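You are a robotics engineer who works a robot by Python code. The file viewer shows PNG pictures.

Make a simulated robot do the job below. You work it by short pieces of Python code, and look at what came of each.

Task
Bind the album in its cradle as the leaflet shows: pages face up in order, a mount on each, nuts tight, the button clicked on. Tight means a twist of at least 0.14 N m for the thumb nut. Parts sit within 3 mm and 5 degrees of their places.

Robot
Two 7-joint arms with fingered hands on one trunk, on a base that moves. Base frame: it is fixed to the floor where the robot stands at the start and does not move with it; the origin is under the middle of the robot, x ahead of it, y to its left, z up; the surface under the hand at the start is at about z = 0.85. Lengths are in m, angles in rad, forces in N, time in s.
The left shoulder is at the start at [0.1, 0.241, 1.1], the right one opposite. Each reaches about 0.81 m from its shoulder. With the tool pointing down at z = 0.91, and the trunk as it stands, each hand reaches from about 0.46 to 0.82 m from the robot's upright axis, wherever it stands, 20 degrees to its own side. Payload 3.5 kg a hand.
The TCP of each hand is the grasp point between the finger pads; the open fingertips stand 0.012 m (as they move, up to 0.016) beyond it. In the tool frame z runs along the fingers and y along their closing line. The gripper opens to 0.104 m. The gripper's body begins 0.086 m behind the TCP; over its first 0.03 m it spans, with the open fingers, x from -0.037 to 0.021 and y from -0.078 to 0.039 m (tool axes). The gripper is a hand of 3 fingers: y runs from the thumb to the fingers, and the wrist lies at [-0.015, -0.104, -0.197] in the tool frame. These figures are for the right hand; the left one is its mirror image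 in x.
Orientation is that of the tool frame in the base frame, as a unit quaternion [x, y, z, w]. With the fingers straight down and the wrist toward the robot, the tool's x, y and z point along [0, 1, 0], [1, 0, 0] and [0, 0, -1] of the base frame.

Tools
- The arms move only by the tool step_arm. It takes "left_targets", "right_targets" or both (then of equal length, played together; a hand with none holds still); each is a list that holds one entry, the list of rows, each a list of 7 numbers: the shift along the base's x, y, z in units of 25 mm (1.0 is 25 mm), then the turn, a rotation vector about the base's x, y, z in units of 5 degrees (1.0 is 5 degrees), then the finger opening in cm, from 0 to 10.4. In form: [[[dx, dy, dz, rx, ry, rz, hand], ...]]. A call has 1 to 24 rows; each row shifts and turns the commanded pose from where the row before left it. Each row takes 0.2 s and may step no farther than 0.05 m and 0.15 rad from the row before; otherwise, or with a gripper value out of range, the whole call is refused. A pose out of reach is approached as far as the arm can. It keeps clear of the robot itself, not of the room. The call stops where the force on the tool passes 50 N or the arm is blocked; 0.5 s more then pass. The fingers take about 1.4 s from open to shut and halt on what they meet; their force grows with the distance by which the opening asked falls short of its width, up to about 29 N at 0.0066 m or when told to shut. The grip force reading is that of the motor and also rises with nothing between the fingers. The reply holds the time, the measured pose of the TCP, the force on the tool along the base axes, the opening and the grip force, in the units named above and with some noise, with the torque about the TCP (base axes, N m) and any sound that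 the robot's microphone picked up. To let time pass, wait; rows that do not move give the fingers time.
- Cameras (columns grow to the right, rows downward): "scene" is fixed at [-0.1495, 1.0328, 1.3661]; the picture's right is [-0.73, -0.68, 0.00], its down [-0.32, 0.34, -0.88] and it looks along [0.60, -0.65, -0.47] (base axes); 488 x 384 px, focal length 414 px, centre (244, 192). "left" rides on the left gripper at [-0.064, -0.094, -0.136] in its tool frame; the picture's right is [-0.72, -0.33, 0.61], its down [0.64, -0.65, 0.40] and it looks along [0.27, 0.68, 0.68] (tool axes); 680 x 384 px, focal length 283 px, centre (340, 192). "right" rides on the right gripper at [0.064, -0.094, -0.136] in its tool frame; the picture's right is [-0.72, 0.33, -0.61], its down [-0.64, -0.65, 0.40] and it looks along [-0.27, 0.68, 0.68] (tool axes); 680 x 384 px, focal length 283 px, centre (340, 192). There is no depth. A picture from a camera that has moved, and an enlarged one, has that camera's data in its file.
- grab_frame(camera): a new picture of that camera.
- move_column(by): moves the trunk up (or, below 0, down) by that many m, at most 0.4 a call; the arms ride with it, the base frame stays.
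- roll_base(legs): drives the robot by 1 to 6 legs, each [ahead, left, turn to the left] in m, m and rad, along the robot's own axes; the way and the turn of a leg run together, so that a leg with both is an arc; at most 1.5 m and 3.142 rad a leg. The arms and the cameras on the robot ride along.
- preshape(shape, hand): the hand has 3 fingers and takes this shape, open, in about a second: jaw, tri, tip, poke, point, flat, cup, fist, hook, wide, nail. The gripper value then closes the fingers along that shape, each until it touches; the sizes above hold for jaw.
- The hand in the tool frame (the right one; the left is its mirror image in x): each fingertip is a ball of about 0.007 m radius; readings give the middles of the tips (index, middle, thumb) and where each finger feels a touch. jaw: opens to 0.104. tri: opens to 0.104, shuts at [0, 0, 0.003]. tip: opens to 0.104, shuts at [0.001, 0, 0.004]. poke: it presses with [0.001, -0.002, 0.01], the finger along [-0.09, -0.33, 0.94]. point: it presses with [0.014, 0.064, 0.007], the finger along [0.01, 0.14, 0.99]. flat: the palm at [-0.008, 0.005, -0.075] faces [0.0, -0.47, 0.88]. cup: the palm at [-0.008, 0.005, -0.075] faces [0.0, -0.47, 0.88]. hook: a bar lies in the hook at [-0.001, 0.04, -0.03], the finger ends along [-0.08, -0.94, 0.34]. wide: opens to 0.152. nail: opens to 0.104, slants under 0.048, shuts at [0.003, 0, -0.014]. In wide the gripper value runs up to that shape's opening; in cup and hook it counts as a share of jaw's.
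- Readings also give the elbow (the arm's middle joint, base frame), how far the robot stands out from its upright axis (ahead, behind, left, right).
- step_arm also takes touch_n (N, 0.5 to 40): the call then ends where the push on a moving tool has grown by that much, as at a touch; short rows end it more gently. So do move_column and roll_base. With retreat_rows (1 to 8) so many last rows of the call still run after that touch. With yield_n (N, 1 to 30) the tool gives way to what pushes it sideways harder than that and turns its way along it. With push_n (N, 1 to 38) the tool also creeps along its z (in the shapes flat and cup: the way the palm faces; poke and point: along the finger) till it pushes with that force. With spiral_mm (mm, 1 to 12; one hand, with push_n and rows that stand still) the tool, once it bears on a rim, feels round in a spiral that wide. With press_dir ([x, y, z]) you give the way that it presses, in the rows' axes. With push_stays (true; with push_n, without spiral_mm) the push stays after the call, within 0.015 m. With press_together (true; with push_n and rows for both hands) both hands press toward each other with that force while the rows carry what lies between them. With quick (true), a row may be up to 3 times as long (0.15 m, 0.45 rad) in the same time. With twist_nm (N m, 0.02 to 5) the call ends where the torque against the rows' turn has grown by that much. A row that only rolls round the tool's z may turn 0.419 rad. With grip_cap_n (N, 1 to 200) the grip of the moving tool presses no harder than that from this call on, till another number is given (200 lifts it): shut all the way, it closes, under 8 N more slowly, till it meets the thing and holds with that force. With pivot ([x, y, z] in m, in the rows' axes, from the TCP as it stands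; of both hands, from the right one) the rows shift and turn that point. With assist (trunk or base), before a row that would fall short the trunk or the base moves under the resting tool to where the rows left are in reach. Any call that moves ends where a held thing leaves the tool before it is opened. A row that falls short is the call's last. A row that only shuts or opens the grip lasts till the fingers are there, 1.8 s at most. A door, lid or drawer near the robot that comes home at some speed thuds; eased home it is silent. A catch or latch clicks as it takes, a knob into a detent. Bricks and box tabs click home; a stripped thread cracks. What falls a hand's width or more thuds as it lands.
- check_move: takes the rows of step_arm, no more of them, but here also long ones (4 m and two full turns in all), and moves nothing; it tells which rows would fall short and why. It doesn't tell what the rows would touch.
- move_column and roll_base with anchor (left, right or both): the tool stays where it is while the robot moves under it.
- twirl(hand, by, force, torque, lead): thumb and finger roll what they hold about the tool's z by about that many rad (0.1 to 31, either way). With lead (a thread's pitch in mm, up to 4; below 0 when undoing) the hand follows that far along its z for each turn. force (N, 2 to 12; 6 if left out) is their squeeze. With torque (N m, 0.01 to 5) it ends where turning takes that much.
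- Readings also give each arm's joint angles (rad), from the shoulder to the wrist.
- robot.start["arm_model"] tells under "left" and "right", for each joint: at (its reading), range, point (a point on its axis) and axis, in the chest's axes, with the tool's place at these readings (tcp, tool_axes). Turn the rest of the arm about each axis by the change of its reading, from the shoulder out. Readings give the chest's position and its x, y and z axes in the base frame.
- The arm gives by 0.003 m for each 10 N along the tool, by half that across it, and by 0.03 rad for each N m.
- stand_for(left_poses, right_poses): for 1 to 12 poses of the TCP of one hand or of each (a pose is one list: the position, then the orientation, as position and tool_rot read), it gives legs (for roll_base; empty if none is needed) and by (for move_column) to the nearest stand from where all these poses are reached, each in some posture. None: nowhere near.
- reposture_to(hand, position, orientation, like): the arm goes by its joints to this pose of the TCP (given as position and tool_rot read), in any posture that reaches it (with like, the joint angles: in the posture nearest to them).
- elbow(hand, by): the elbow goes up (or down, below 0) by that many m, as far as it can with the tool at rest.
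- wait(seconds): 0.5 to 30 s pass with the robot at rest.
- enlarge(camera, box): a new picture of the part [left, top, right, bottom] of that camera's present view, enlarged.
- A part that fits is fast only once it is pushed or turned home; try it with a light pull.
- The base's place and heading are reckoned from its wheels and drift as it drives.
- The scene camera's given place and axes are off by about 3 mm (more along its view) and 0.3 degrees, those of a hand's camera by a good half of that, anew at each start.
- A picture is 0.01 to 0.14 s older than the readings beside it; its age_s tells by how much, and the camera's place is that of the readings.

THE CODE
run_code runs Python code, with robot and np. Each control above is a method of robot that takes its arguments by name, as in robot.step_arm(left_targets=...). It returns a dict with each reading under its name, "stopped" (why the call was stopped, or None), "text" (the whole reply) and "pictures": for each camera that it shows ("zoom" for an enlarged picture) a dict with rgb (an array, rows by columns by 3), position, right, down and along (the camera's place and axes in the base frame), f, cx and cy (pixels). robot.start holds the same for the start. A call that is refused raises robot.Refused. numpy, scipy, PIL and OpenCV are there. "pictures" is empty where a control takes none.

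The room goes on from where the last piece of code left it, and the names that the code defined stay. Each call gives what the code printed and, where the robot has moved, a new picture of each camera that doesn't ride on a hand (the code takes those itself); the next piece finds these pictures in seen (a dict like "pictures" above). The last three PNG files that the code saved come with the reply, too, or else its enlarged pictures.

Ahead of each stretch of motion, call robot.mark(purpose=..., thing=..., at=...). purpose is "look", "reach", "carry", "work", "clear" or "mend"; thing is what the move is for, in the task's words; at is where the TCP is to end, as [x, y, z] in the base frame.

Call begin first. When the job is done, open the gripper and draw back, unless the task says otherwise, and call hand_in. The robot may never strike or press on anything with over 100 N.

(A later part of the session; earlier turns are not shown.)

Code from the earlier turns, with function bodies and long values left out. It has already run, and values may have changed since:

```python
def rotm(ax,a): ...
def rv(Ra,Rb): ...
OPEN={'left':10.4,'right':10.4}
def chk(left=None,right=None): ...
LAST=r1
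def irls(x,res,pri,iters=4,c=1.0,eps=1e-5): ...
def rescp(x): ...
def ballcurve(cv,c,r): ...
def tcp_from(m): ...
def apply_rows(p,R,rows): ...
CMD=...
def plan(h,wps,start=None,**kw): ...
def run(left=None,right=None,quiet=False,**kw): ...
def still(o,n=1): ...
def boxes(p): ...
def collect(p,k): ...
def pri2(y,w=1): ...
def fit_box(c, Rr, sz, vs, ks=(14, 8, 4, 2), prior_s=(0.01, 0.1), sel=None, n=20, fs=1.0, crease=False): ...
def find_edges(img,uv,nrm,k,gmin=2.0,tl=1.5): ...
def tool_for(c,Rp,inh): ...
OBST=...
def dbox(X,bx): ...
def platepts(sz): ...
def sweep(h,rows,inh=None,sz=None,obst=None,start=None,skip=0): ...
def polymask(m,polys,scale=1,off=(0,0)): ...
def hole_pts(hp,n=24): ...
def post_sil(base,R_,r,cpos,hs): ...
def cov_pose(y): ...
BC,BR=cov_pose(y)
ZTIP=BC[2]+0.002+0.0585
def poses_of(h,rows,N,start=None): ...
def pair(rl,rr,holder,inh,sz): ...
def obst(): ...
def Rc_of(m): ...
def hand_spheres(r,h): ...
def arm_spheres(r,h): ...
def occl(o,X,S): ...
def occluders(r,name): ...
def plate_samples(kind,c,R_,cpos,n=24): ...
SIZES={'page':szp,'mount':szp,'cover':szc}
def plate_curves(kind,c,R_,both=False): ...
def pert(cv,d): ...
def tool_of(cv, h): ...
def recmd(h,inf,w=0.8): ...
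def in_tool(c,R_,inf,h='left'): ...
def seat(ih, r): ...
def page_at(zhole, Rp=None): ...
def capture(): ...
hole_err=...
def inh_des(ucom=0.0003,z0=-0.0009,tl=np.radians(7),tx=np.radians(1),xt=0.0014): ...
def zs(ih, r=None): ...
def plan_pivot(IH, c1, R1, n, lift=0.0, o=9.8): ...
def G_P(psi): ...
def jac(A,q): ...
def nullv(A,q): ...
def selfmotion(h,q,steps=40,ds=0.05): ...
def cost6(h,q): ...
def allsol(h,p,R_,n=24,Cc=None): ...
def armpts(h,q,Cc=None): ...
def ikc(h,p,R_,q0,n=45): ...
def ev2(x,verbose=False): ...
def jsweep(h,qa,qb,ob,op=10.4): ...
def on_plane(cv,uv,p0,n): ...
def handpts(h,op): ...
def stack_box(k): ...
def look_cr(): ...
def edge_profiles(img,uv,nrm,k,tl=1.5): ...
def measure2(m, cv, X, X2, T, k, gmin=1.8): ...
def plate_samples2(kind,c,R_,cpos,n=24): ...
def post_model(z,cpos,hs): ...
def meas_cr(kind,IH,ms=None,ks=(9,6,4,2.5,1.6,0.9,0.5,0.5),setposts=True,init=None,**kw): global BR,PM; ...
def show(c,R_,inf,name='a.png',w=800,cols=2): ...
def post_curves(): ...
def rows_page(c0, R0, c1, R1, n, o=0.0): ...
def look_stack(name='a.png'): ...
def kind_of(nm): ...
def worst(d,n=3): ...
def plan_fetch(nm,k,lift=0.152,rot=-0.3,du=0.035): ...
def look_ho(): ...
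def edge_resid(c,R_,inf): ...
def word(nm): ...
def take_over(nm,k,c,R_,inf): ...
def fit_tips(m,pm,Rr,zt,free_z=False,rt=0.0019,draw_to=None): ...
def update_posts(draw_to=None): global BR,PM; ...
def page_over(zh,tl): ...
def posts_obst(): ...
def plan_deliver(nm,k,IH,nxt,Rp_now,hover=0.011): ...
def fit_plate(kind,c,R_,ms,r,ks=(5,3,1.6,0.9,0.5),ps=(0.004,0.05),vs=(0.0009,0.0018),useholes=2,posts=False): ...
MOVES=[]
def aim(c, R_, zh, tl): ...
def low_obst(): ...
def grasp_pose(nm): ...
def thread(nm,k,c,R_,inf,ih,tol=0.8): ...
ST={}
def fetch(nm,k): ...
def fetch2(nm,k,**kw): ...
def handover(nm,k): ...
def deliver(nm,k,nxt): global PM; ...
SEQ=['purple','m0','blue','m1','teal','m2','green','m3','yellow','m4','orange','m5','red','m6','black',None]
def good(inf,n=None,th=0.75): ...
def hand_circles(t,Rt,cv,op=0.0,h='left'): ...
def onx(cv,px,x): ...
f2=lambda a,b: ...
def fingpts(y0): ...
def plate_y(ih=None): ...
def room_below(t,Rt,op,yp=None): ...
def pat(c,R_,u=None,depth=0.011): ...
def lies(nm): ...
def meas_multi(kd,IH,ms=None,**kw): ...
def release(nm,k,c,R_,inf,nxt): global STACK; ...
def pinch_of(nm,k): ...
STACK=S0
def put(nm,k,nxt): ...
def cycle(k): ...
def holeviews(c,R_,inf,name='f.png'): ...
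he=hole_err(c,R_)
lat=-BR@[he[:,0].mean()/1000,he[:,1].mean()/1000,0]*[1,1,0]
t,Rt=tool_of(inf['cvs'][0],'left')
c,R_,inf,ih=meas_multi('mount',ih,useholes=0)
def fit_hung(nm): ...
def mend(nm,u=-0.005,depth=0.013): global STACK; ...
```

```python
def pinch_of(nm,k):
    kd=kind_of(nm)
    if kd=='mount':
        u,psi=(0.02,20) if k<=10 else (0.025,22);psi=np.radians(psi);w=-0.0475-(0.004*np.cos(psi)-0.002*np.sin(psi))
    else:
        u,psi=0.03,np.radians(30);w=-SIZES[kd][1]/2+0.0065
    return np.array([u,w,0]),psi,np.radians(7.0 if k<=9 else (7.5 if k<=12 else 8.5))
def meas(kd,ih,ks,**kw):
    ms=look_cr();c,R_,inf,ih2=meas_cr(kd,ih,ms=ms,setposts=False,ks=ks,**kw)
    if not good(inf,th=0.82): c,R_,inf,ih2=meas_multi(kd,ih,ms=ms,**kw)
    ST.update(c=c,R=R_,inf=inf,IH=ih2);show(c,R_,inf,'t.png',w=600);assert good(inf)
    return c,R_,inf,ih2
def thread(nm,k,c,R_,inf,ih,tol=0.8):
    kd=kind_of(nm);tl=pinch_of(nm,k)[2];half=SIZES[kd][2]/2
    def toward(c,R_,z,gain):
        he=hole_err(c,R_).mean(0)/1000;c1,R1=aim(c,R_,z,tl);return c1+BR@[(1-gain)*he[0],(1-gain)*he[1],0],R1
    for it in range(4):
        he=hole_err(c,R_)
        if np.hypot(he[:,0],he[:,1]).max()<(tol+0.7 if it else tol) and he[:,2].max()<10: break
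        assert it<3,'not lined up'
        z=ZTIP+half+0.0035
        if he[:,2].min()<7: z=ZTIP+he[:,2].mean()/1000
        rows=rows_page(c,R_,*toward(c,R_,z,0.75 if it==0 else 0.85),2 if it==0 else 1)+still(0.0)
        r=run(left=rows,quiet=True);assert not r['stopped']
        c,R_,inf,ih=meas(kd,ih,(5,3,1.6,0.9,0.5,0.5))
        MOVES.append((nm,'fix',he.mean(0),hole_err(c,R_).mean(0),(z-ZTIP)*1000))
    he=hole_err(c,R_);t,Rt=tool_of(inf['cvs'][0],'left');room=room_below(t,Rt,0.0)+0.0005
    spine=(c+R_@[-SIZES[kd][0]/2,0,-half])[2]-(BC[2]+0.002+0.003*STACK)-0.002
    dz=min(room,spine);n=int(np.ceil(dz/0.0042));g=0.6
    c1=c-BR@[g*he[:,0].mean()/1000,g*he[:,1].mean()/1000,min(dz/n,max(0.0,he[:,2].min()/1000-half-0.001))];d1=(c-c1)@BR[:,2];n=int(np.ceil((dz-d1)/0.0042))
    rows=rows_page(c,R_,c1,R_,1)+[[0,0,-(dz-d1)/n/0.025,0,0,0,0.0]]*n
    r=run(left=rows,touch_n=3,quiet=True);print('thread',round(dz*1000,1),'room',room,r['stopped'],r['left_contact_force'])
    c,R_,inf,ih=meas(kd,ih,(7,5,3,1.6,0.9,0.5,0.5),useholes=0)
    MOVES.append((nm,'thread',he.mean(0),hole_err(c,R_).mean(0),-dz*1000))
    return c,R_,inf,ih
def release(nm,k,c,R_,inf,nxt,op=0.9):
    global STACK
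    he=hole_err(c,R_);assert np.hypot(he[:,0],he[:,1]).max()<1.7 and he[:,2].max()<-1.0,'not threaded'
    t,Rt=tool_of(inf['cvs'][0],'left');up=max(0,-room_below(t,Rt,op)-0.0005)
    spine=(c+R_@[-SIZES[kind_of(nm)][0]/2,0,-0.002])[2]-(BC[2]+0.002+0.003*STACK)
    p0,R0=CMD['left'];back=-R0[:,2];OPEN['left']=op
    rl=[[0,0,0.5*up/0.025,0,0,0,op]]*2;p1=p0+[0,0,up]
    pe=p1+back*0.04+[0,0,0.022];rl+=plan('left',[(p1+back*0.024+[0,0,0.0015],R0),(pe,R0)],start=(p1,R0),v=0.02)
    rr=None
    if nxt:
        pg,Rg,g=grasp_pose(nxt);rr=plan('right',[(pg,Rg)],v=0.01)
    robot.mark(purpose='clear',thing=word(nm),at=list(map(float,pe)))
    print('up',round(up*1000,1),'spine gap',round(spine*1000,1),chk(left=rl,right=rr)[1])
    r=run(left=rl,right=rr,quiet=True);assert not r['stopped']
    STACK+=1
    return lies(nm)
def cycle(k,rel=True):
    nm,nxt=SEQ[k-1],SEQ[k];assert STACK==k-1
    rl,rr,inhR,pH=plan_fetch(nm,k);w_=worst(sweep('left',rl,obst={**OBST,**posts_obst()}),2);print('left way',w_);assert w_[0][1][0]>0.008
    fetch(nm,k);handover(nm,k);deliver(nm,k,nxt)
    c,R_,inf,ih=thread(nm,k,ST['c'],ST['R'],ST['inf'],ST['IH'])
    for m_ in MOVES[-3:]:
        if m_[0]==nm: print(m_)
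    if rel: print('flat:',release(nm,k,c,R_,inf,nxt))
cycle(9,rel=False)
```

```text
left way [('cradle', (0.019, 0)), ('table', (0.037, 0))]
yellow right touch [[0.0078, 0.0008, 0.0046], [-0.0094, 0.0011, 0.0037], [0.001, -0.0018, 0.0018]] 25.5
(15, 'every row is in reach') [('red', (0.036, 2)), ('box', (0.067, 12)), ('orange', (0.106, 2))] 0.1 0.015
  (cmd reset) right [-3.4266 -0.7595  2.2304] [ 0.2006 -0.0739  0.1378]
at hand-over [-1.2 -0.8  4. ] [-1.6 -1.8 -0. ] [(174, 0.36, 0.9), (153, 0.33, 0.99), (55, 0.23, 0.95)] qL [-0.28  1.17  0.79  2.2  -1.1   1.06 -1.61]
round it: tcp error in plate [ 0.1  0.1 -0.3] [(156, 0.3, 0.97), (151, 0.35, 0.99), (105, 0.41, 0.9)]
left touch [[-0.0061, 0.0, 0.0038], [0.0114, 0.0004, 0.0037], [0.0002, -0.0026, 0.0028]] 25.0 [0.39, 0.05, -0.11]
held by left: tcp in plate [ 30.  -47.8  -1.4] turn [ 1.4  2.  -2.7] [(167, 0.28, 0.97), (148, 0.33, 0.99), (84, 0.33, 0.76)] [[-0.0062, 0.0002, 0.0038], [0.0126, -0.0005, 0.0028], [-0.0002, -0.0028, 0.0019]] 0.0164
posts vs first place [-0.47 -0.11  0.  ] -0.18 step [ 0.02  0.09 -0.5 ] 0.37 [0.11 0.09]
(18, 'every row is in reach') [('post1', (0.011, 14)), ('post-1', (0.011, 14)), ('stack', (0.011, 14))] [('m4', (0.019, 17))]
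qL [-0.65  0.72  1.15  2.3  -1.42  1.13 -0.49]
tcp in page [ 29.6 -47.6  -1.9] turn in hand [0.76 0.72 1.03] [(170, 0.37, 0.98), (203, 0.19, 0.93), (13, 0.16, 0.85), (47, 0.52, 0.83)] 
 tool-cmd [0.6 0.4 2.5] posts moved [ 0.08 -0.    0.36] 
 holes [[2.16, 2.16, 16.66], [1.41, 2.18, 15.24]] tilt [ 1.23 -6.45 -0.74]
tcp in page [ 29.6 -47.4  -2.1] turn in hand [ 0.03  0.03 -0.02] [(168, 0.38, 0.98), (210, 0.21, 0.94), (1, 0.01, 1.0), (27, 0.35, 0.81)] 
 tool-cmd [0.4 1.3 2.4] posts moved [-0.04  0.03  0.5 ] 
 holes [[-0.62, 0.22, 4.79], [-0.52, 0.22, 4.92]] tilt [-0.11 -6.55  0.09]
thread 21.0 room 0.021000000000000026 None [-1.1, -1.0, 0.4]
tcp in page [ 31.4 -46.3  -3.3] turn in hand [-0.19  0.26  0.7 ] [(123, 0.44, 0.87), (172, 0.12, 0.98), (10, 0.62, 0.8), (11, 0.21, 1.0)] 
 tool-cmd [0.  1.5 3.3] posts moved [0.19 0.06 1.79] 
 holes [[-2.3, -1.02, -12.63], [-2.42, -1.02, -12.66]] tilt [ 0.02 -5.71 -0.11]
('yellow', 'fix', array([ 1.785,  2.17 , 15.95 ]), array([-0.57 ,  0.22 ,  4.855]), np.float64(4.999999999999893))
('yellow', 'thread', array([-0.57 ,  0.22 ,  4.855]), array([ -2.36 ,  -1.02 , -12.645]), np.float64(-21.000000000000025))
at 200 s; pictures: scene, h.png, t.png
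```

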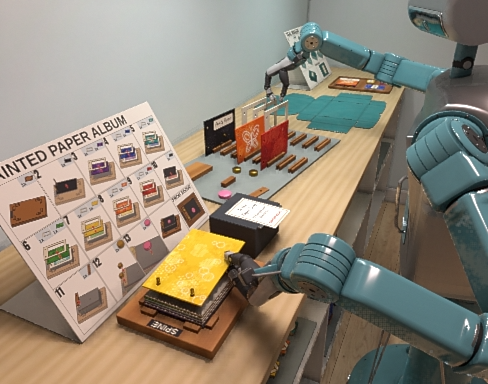

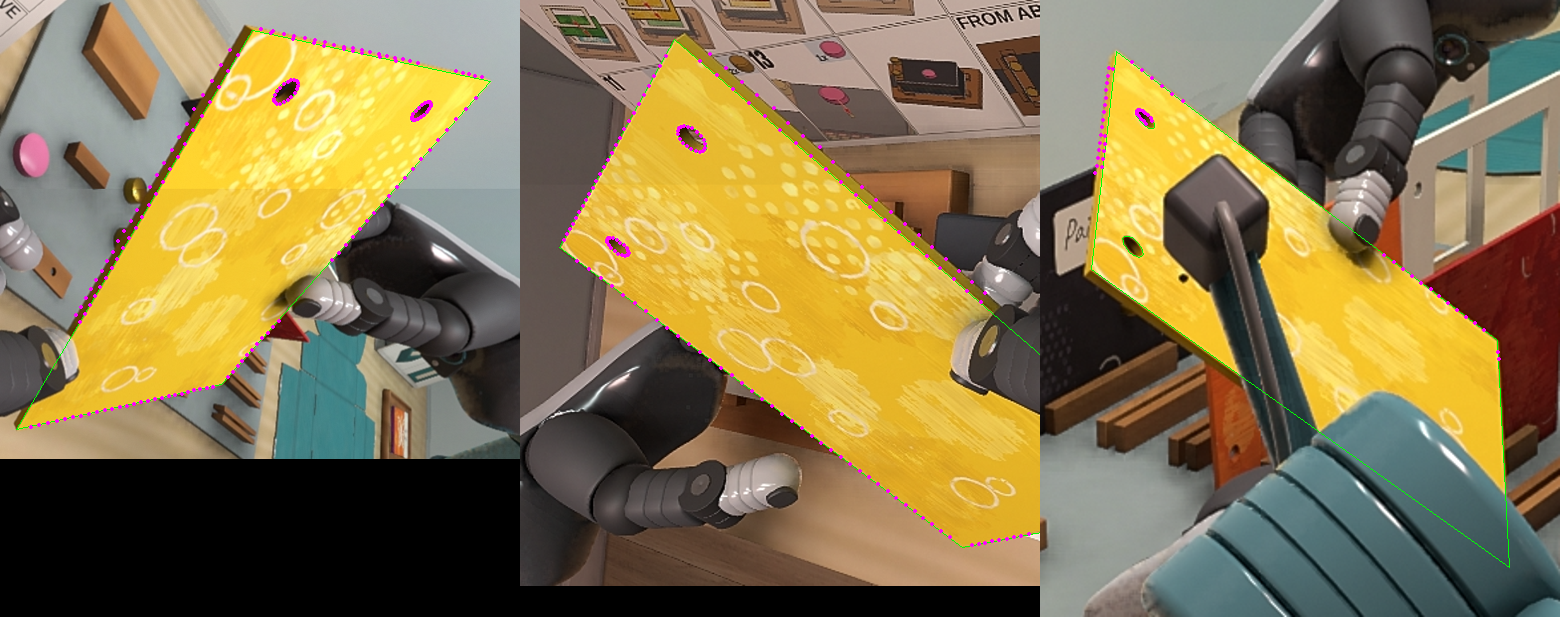

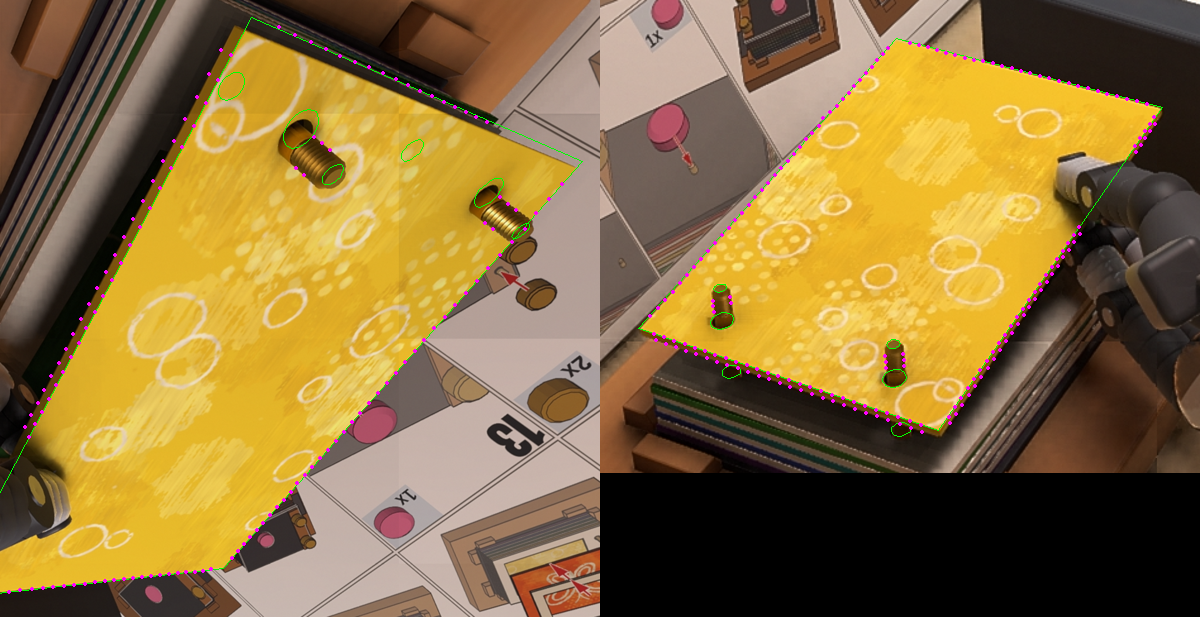

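```python
c0,R0_=page_at(ZTIP-0.0148,ST['R'])
c,R_,inf,ih=meas_cr('page',ST['IH'],setposts=False,ks=(2.5,1.6,0.9,0.5,0.5),useholes=0,init=(c0,R0_));ST.update(c=c,R=R_,inf=inf,IH=ih);show(c,R_,inf,'t.png',w=600)
he=hole_err(c,R_)
if np.hypot(he[:,0],he[:,1]).max()<1.7: print(release('yellow',9,c,R_,inf,'m4'))
```

```text
tcp in page [ 29.5 -47.5  -2.1] turn in hand [ 0.25 -0.21  0.25] [(132, 0.24, 0.96), (172, 0.11, 0.99), (12, 0.63, 0.83), (13, 0.38, 0.92)] 
 tool-cmd [-0.   1.8  2.5] posts moved [-0.06  0.03  0.36] 
 holes [[-0.7, 0.02, -14.19], [-0.67, 0.02, -14.53]] tilt [ 0.3  -5.79  0.01]
up 7.5 spine gap 16.8 every row is in reach
lies at [ 0.5 -1.6 -0.8] [-0.  -0.  -1.1] [(169, 0.47, 0.99)]
True
at 202 s; pictures: scene, t.png, s.png
```

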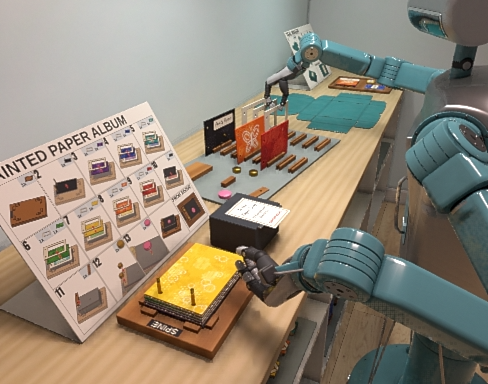

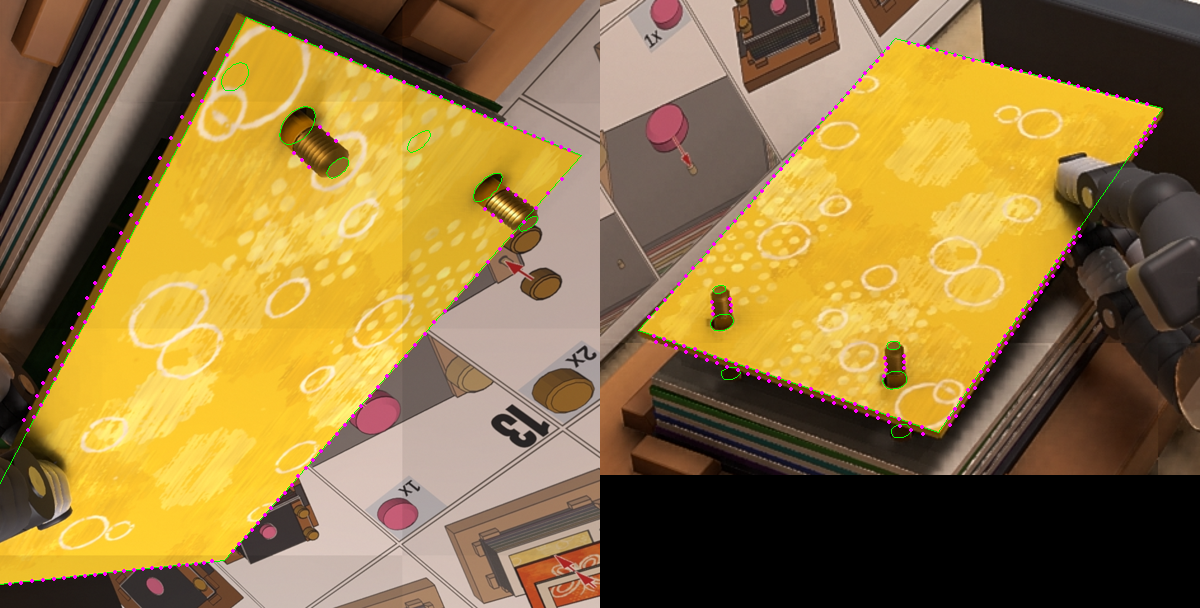

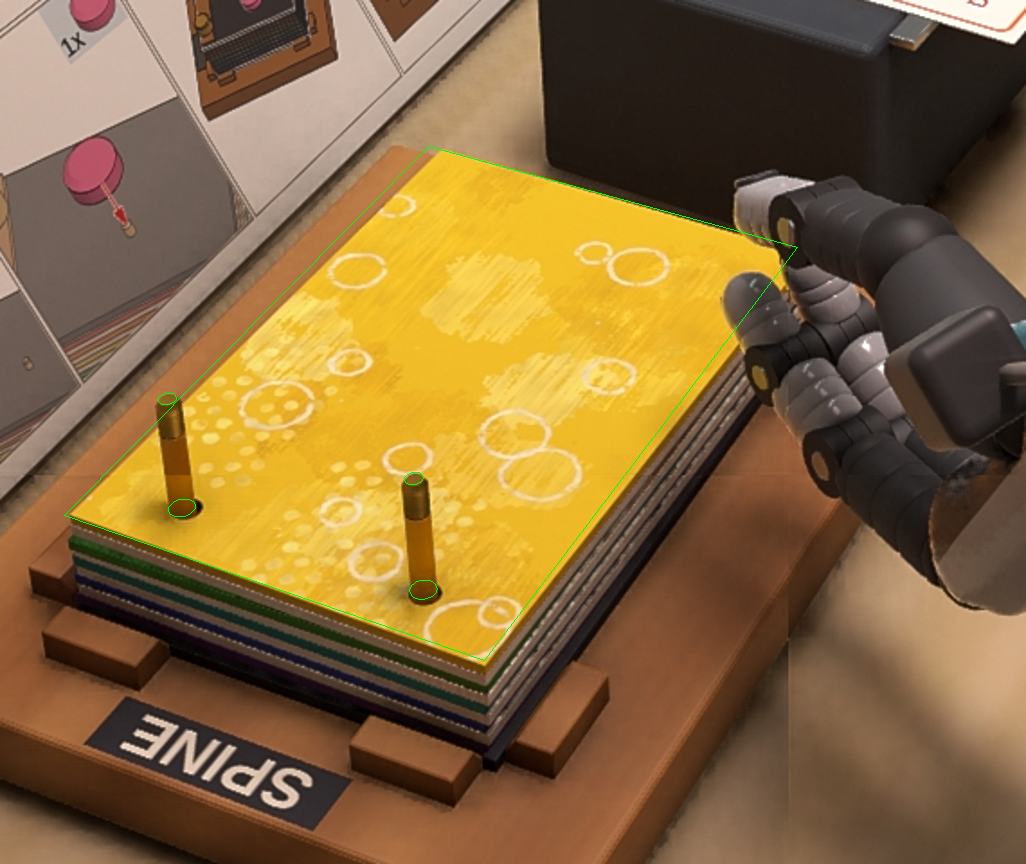

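```python
handpts0=handpts
def fingpts(y0):
    P=[]
    for x,J in((-0.0068,[(y0,0.004,0.007),(y0+0.006,-0.012,0.0078),(y0+0.016,-0.039,0.009),(0.032,-0.08,0.013)]),(0.0102,[(y0,0.0035,0.007),(y0+0.016,-0.0086,0.0078),(y0+0.032,-0.035,0.009),(0.037,-0.08,0.013)])):
        J=np.array(J)
        for a,b in zip(J[:-1],J[1:]):
            for s in np.linspace(0,1,7): q=a+(b-a)*s;P.append([x,q[0],q[1],q[2]])
    P0,r0=handpts0('left',0.0);P=np.vstack([np.array(P),np.c_[P0,r0][12:]]);return P[:,:3],P[:,3]
def handpts(h,op):
    if h=='left' and op<=0.5: return fingpts(0.0065)
    return handpts0(h,op)
def meas(kd,ih,ks,**kw):
    ms=look_cr();c,R_,inf,ih2=meas_cr(kd,ih,ms=ms,setposts=False,ks=(3,1.6,0.9,0.5,0.5),**kw)
    if not good(inf,th=0.88): c,R_,inf,ih2=meas_multi(kd,ih,ms=ms,**kw)
    ST.update(c=c,R=R_,inf=inf,IH=ih2);show(c,R_,inf,'t.png',w=600);assert good(inf)
    return c,R_,inf,ih2
cycle(10)
```

```text
left way [('cradle', (0.035, 0)), ('table', (0.049, 0))]
m4 right touch [[0.0043, 0.0009, 0.0028], [-0.0099, 0.001, 0.0039], [-0.0004, -0.0021, 0.0022]] 25.1
(19, 'every row is in reach') [('red', (0.028, 8)), ('orange', (0.031, 3)), ('m5', (0.041, 3))] 0.108 0.018
  (cmd reset) right [ 2.7326 -2.8265 -2.713 ] [-0.3156  0.2831 -0.1182]
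at hand-over [0.1 4.1 1.9] [-5.2 -2.7  1.3] [(297, 0.36, 0.95), (232, 0.3, 0.98), (202, 0.43, 0.97)] qL [-0.27  1.01  0.8   2.27 -1.18  1.01 -1.52]
round it: tcp error in plate [-2.7  0.  -1.8] [(251, 0.35, 0.96), (226, 0.33, 0.99), (180, 0.39, 0.97)]
left touch [[-0.0049, -0.0013, 0.0039], [0.0118, -0.0009, 0.0039], [-0.0001, -0.0041, 0.0016]] 25.2 [0.23, -0.17, 0.22]
held by left: tcp in plate [ 17.  -50.5  -2.5] turn [ 2.9  0.9 -1.5] [(276, 0.34, 0.95), (218, 0.32, 0.95), (176, 0.39, 0.94)] [[-0.0047, 0.0001, 0.004], [0.0111, -0.001, 0.0043], [0.0003, -0.0038, 0.0032]] 0.0153
posts vs first place [-0.52 -0.12  0.  ] -0.23 step [-0.04 -0.01 -0.77] 0.34 [0.11 0.09]
(15, 'every row is in reach') [('post1', (0.011, 14)), ('post-1', (0.011, 14)), ('stack', (0.02, 13))] [('orange', (0.017, 13))]
qL [-0.64  0.69  1.18  2.36 -1.55  1.15 -0.28]
tcp in page [ 17.  -50.4  -2.5] turn in hand [ 0.13 -0.15 -0.13] [(283, 0.38, 0.94), (335, 0.24, 0.99), (11, 0.73, 0.73), (40, 0.35, 0.97)] 
 tool-cmd [-0.8  2.1  3. ] posts moved [0.07 0.   0.14] 
 holes [[-1.6, -0.43, 13.84], [-1.15, -0.43, 13.82]] tilt [ 0.05 -7.63  0.4 ]
tcp in page [ 17.  -50.4  -2.6] turn in hand [ 0.02  0.01 -0.01] [(286, 0.37, 0.92), (339, 0.24, 0.99), (3, 0.43, 0.67), (24, 0.39, 0.88)] 
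 tool-cmd [-0.1  2.   2.5] posts moved [ 0.01 -0.06 -0.2 ] 
 holes [[0.02, 0.46, 4.5], [0.03, 0.46, 4.43]] tilt [ 0.06 -7.69  0.  ]
thread 19.5 room 0.019500000000000024 None [-0.3, -0.9, 1.2]
tcp in page [ 17.  -50.3  -2.6] turn in hand [ 0.09 -0.1  -0.01] [(226, 0.29, 0.92), (285, 0.18, 1.0), (16, 0.8, 0.81), (16, 0.43, 1.0)] 
 tool-cmd [-0.2  1.7  2. ] posts moved [-0.   -0.    0.84] 
 holes [[0.45, 0.09, -15.41], [0.29, 0.09, -15.58]] tilt [ 0.14 -7.76 -0.15]
('m4', 'fix', array([-1.375, -0.43 , 13.83 ]), array([0.025, 0.46 , 4.465]), np.float64(4.999999999999893))
('m4', 'thread', array([0.025, 0.46 , 4.465]), array([  0.37 ,   0.09 , -15.495]), np.float64(-19.500000000000025))
up 8.0 spine gap 12.3 every row is in reach
lies at [-0.9 -2.6  0.5] [ 0.  -0.  -1.1] [(299, 0.22, 0.99)]
flat: True
at 219 s; pictures: scene, h.png, t.png, s.png
```

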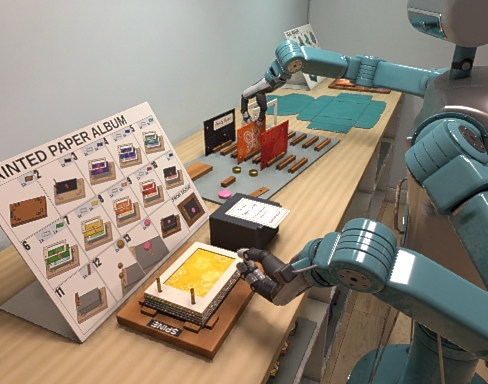

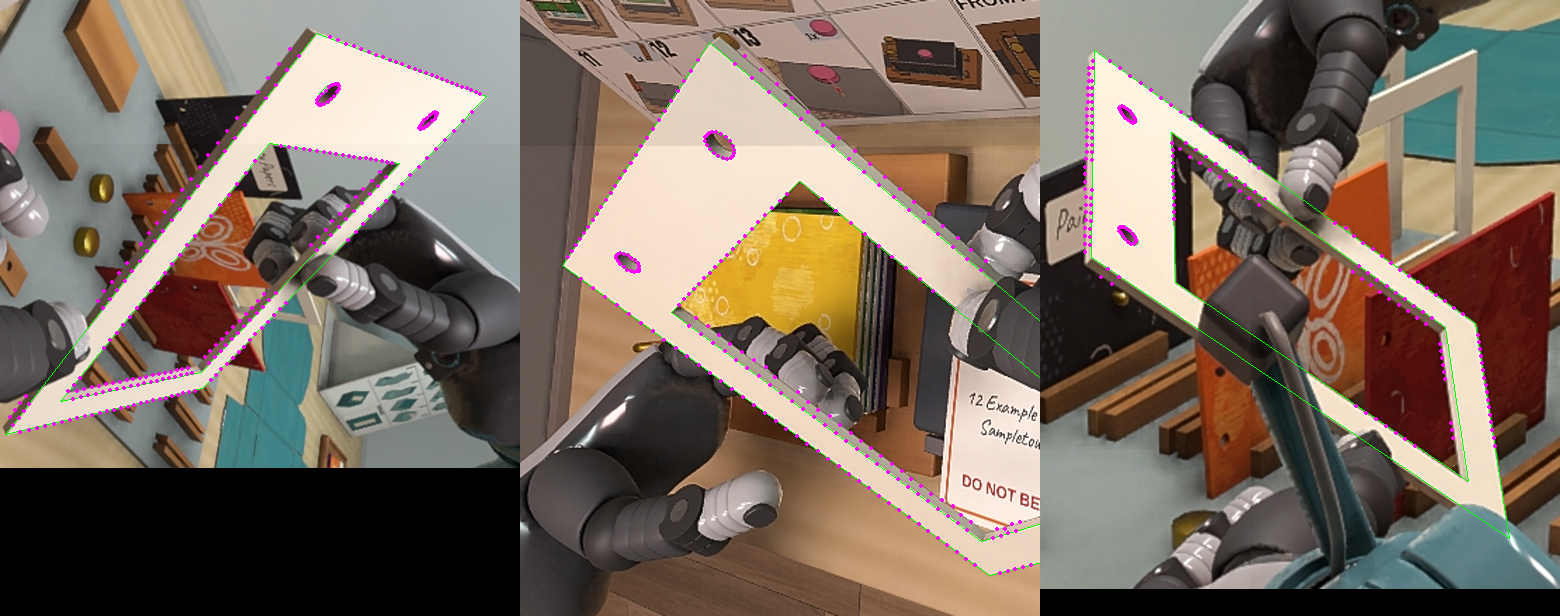

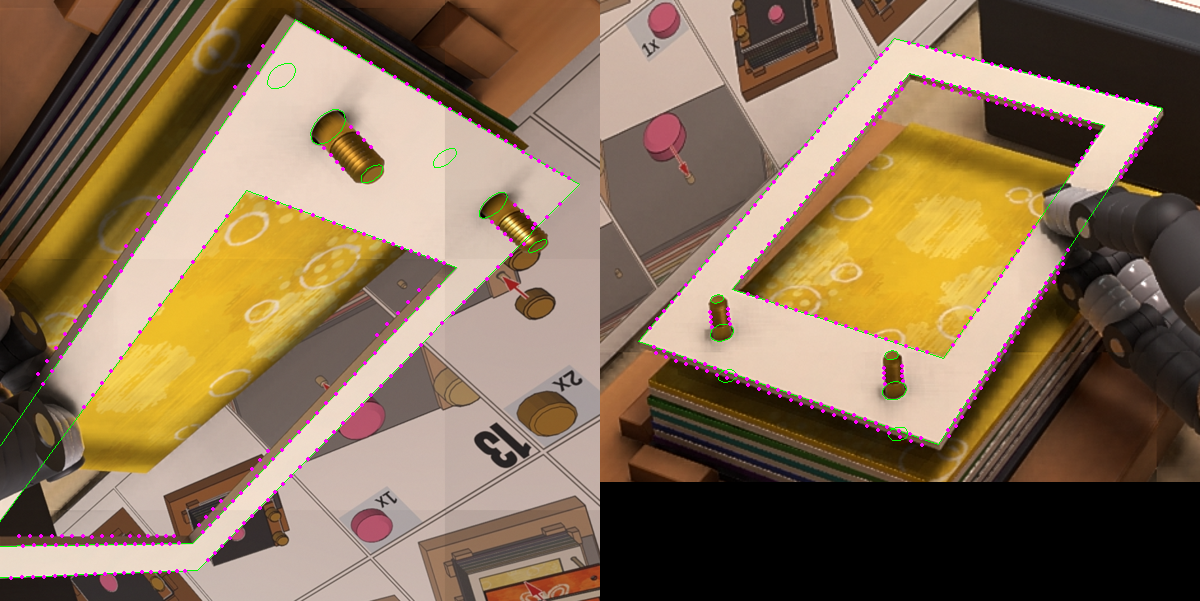

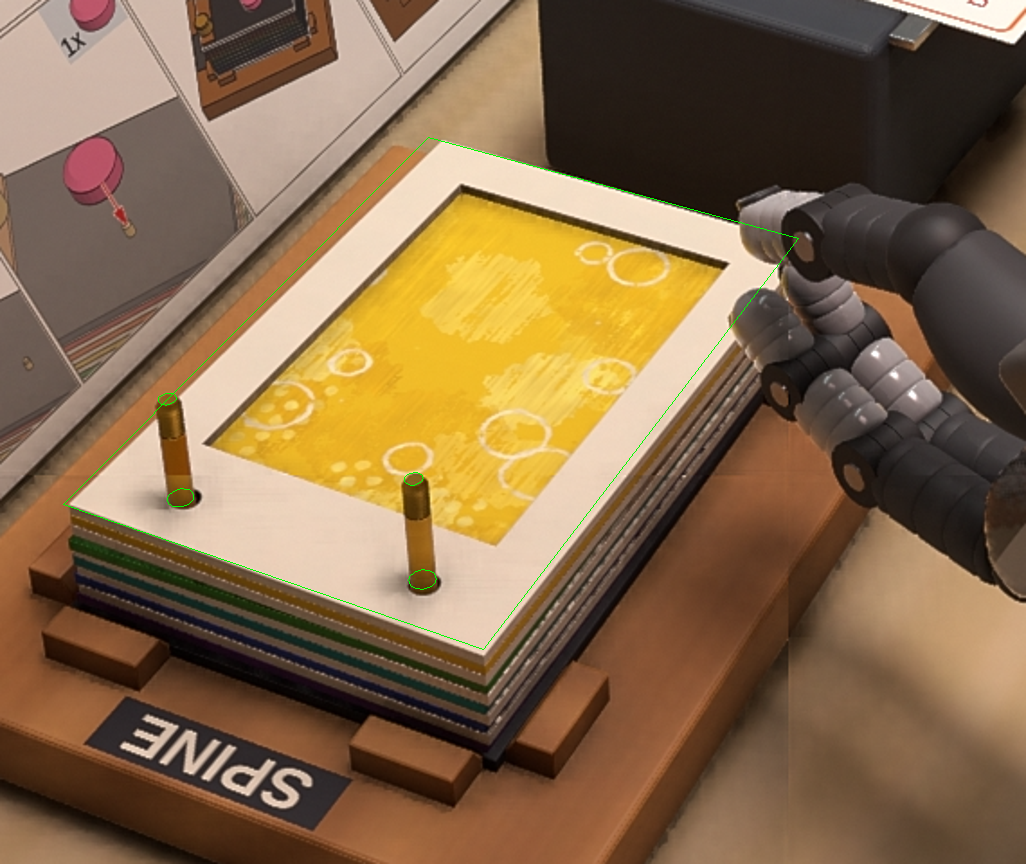

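```python
cycle(11)
```

```text
left way [('cradle', (0.041, 0)), ('table', (0.053, 0))]
orange right touch [[0.0075, 0.0017, 0.0042], [-0.0106, 0.0032, 0.0036], [0.0001, -0.0009, 0.0026]] 25.0
(16, 'every row is in reach') [('red', (0.014, 6)), ('box', (0.067, 12)), ('m5', (0.076, 2))] 0.1 0.015
  (cmd reset) right [2.7734 2.1405 2.9304] [ 0.2628 -0.1426  0.0705]
at hand-over [-0.7 -1.4 -1. ] [-0.8  0.9  1.6] [(164, 0.37, 0.94), (145, 0.26, 0.98), (49, 0.3, 0.92)] qL [-0.27  1.17  0.78  2.21 -1.1   1.06 -1.6 ]
round it: tcp error in plate [ 3.3  1.1 -0.6] [(157, 0.31, 0.96), (146, 0.27, 0.98), (108, 0.32, 0.86)]
left touch [[-0.0072, -0.0002, 0.004], [0.0106, 0.0007, 0.0041], [-0.0004, -0.0027, 0.0034]] 25.3 [-0.2, 0.08, -0.09]
held by left: tcp in plate [ 33.2 -47.3  -0.9] turn [1.2 3.3 0. ] [(167, 0.28, 0.96), (143, 0.3, 0.97), (99, 0.33, 0.84)] [[-0.0073, 0.0013, 0.0042], [0.0121, 0.001, 0.003], [-0.0004, -0.0012, 0.0033]] 0.018
posts vs first place [-0.46 -0.15  0.  ] -0.25 step [ 0.06 -0.03 -0.38] 0.42 [0.12 0.1 ]
(18, 'every row is in reach') [('post1', (0.011, 14)), ('post-1', (0.011, 14)), ('stack', (0.018, 13))] [('m5', (0.019, 17))]
qL [-0.66  0.72  1.15  2.31 -1.41  1.12 -0.43]
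tcp in page [ 33.2 -47.   -1.2] turn in hand [ 0.29 -0.04 -0.19] [(159, 0.21, 0.97), (209, 0.21, 1.0), (4, 0.38, 1.0), (41, 0.41, 0.88)] 
 tool-cmd [ 0.4 -0.1  1.1] posts moved [0.08 0.06 1.12] 
 holes [[1.04, 0.06, 12.6], [1.27, 0.06, 12.38]] tilt [ 0.21 -7.54  0.19]
tcp in page [ 33.3 -46.9  -1.3] turn in hand [-0.    0.02 -0.04] [(168, 0.24, 0.93), (206, 0.23, 1.0), (0, 0, 0), (20, 0.35, 0.9)] 
 tool-cmd [0.5 0.8 1.3] posts moved [-0.03  0.03  0.13] 
 holes [[-0.72, 0.37, 5.39], [-0.46, 0.37, 5.06]] tilt [ 0.31 -7.59  0.21]
thread 16.5 room 0.01650000000000002 None [0.3, 0.7, 0.8]
tcp in page [ 35.5 -47.1  -1.5] turn in hand [-1.06  0.91  0.61] [(69, 0.82, 0.54), (119, 0.47, 0.73), (1, 0.17, 1.0), (5, 0.88, 0.6)] 
 tool-cmd [ 0.9 -0.2 -0.1] posts moved [ 0.06 -0.01  0.18] 
 holes [[-0.31, 2.02, -11.46], [-1.19, 2.03, -11.08]] tilt [-0.38 -6.46 -0.77]
tcp in page [ 35.6 -50.2   1. ] turn in hand [1.13 0.99 1.25] [(87, 1.0, 0.51), (120, 0.3, 0.88), (3, 0.17, 0.67), (5, 0.79, 0.6)] 
 tool-cmd [-1.2  0.2  0.6] posts moved [ 0.1  -0.01  0.3 ] 
 holes [[-1.31, 3.36, -11.02], [-1.97, 3.4, -13.04]] tilt [ 1.77 -6.96 -0.71]
Traceback (most recent call last):
  File "code114", line 1, in <module>
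    cycle(11)
    ~~~~~^^^^
  File "code111", line 56, in cycle
    c,R_,inf,ih=thread(nm,k,ST['c'],ST['R'],ST['inf'],ST['IH'])
                ~~~~~~^^^^^^^^^^^^^^^^^^^^^^^^^^^^^^^^^^^^^^^^^
  File "code111", line 33, in thread
    c,R_,inf,ih=meas(kd,ih,(7,5,3,1.6,0.9,0.5,0.5),useholes=0)
                ~~~~^^^^^^^^^^^^^^^^^^^^^^^^^^^^^^^^^^^^^^^^^^
  File "code113", line 15, in meas
    ST.update(c=c,R=R_,inf=inf,IH=ih2);show(c,R_,inf,'t.png',w=600);assert good(inf)
                                                                           ~~~~^^^^^
AssertionError
at 233 s; pictures: scene, h.png, t.png
```

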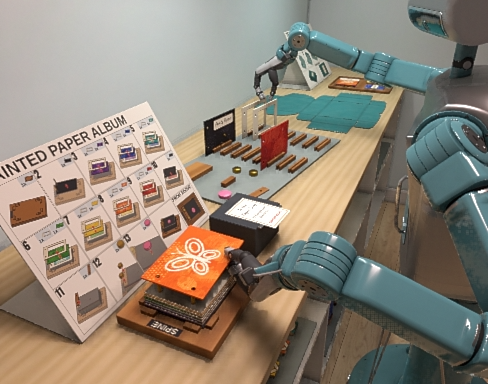

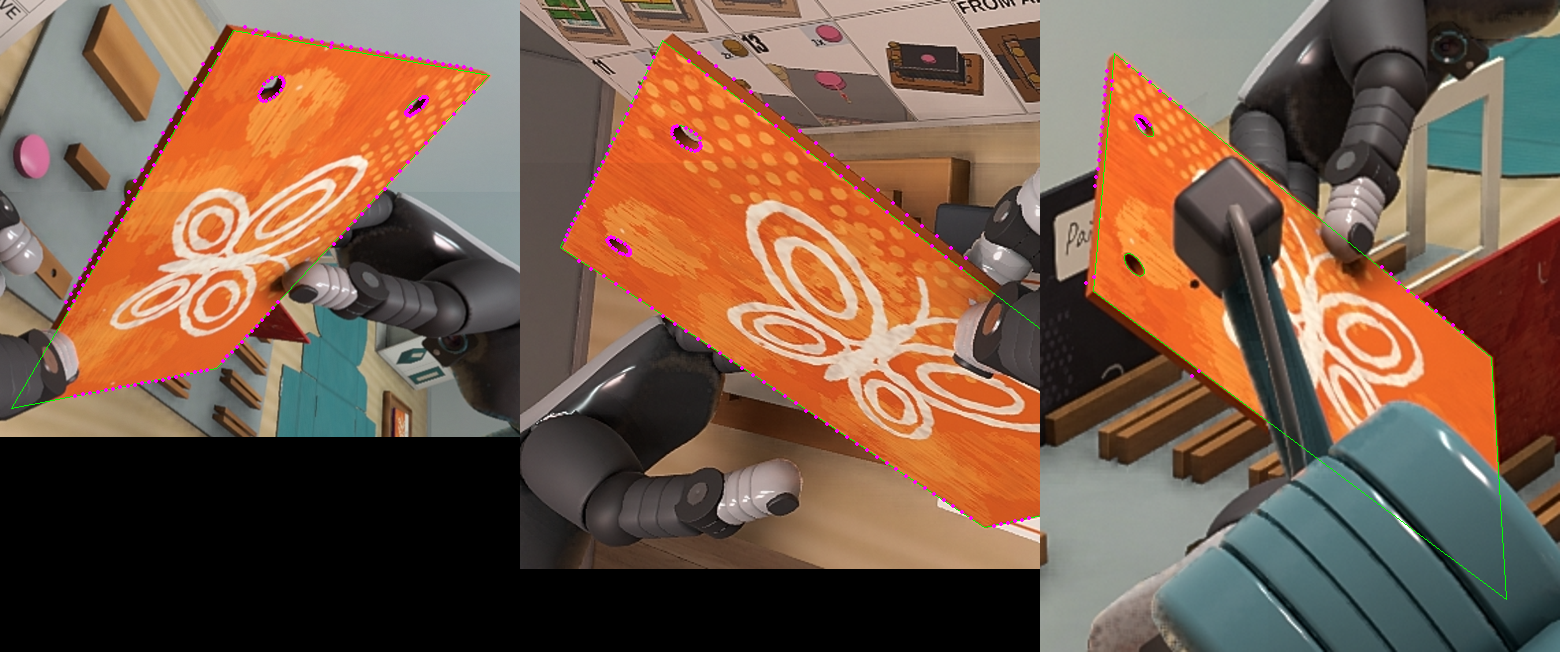

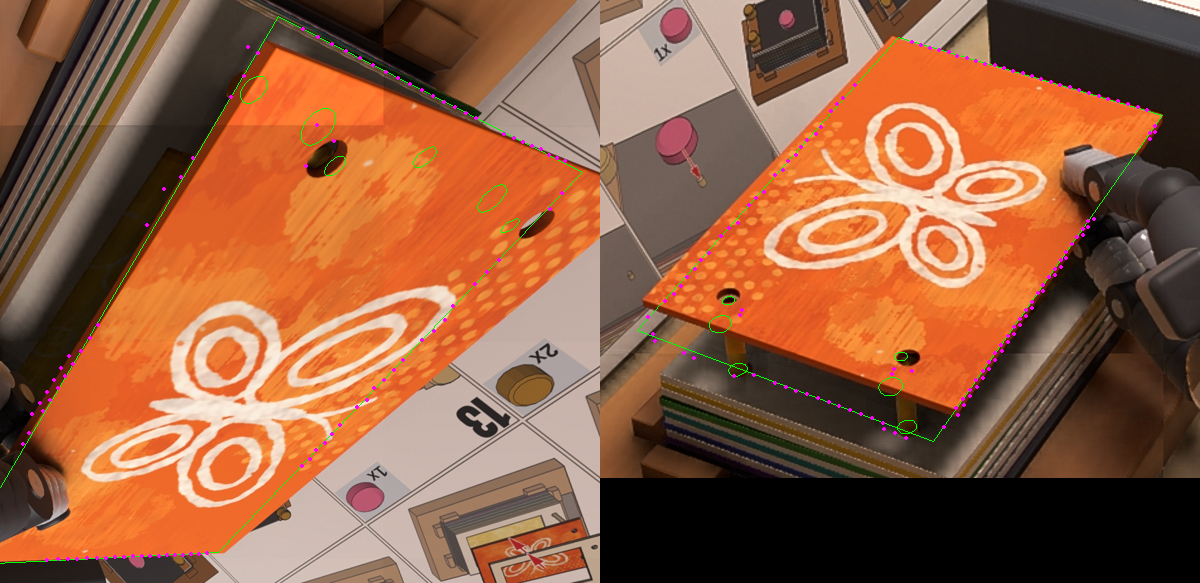

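```python
ms=look_cr();best=None
for zz,pit,rol in((0.001,-0.02,0.0),(0.0,-0.03,0.02),(0.002,-0.01,-0.02)):
    c0,R0_=page_at(ZTIP+zz,rotm(BR[:,1],pit)@rotm(BR[:,0],rol)@BR)
    c,R_,inf=fit_plate('page',c0,R0_,ms,LAST,ks=(7,5,3,1.6,0.9,0.5,0.5),posts=True);sc=sum(s[0]*s[2] for s in inf['stats'][:2])
    if best is None or sc>best[0]: best=(sc,c,R_,inf)
sc,c,R_,inf=best;ih=in_tool(c,R_,inf)
print(inf['stats'],hole_err(c,R_).tolist(),np.degrees(BR.T@rv(BR,R_)),'tcp in page',-ih[1].T@ih[0],'turn',np.degrees(rv(G_P(np.radians(30)).T,ih[1])),inf['pz'])
show(c,R_,inf,'t.png',w=700);holeviews(c,R_,inf);print(LAST['left_touch'],LAST['left_contact_force'],LAST['left_moment'])
```

```text
[(146, 0.49, 0.69), (204, 0.2, 0.96), (0, 0, 0), (11, 0.14, 0.91)] [[-5.56, -4.45, 6.17], [-2.99, -4.25, 1.87]] [ 3.8761 -1.0956  2.2625] tcp in page [ 0.0356 -0.0459 -0.0027] turn [1.6321 1.4415 7.0764] [-0.      0.      0.0002]
[[-0.0063, 0.0008, 0.0033], [0.0109, 0.0015, 0.0037], [-0.0003, -0.0029, 0.0035]] [0.3, 0.7, 0.8] [0.03, 0.02, -0.02]
at 233 s; pictures: t.png, f.png
```

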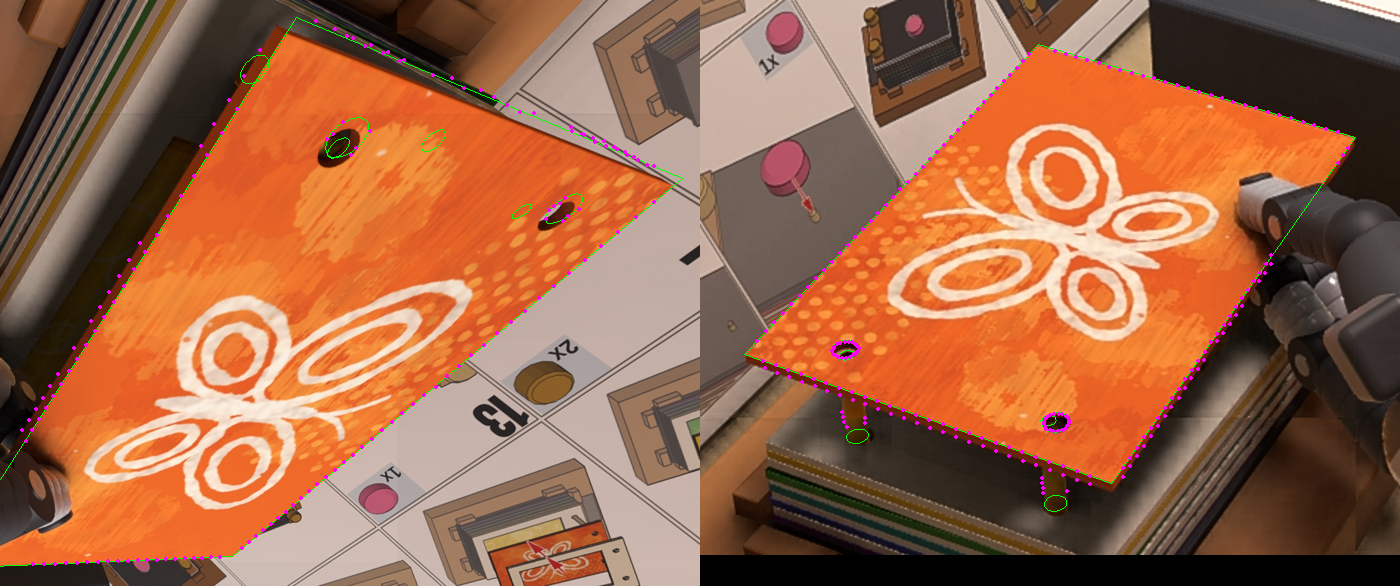

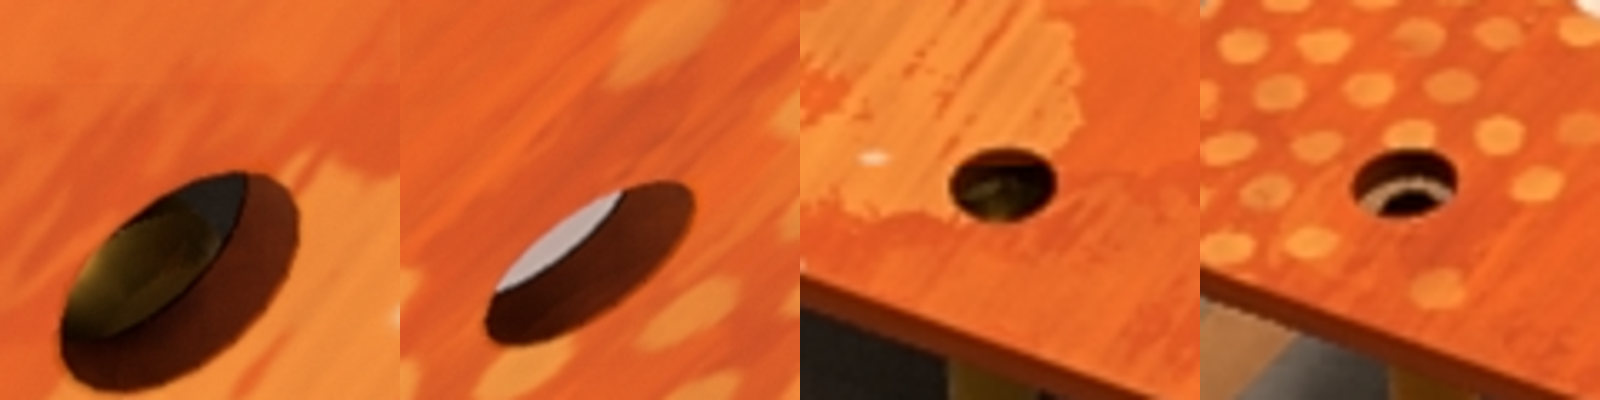

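```python
best=None;cS,RS=c,R_
for d in((0.003,0.002,-0.001),(0.004,0.003,-0.002),(0.002,0.002,-0.002),(0.004,0.002,0.0)):
    c,R_,inf=fit_plate('page',cS+BR@d,RS,ms,LAST,ks=(3,2,1.6,0.9,0.5,0.5),posts=True);sc=sum(s[0]*s[2] for s in inf['stats'][:2])
    if best is None or sc>best[0]: best=(sc,c,R_,inf)
sc,c,R_,inf=best;ih=in_tool(c,R_,inf)
print(inf['stats'],hole_err(c,R_).tolist(),np.degrees(BR.T@rv(BR,R_)),'tcp in page',-ih[1].T@ih[0],'turn',np.degrees(rv(G_P(np.radians(30)).T,ih[1])),inf['pz'])
t,Rt=tool_of(inf['cvs'][0],'left');print('tool-cmd',(t-CMD['left'][0])*1000)
show(c,R_,inf,'t.png',w=700);holeviews(c,R_,inf)
```

```text
[(197, 0.37, 0.94), (201, 0.3, 0.95), (0, 0, 0), (12, 0.15, 0.92)] [[-4.74, -3.92, 5.4], [-2.02, -3.7, 0.85]] [ 4.0937 -1.0985  2.3969] tcp in page [ 0.0333 -0.0471 -0.0015] turn [1.878  1.212  7.3507] [-0.      0.      0.0002]
tool-cmd [0.249  1.4525 1.1455]
at 233 s; pictures: t.png, f.png
```

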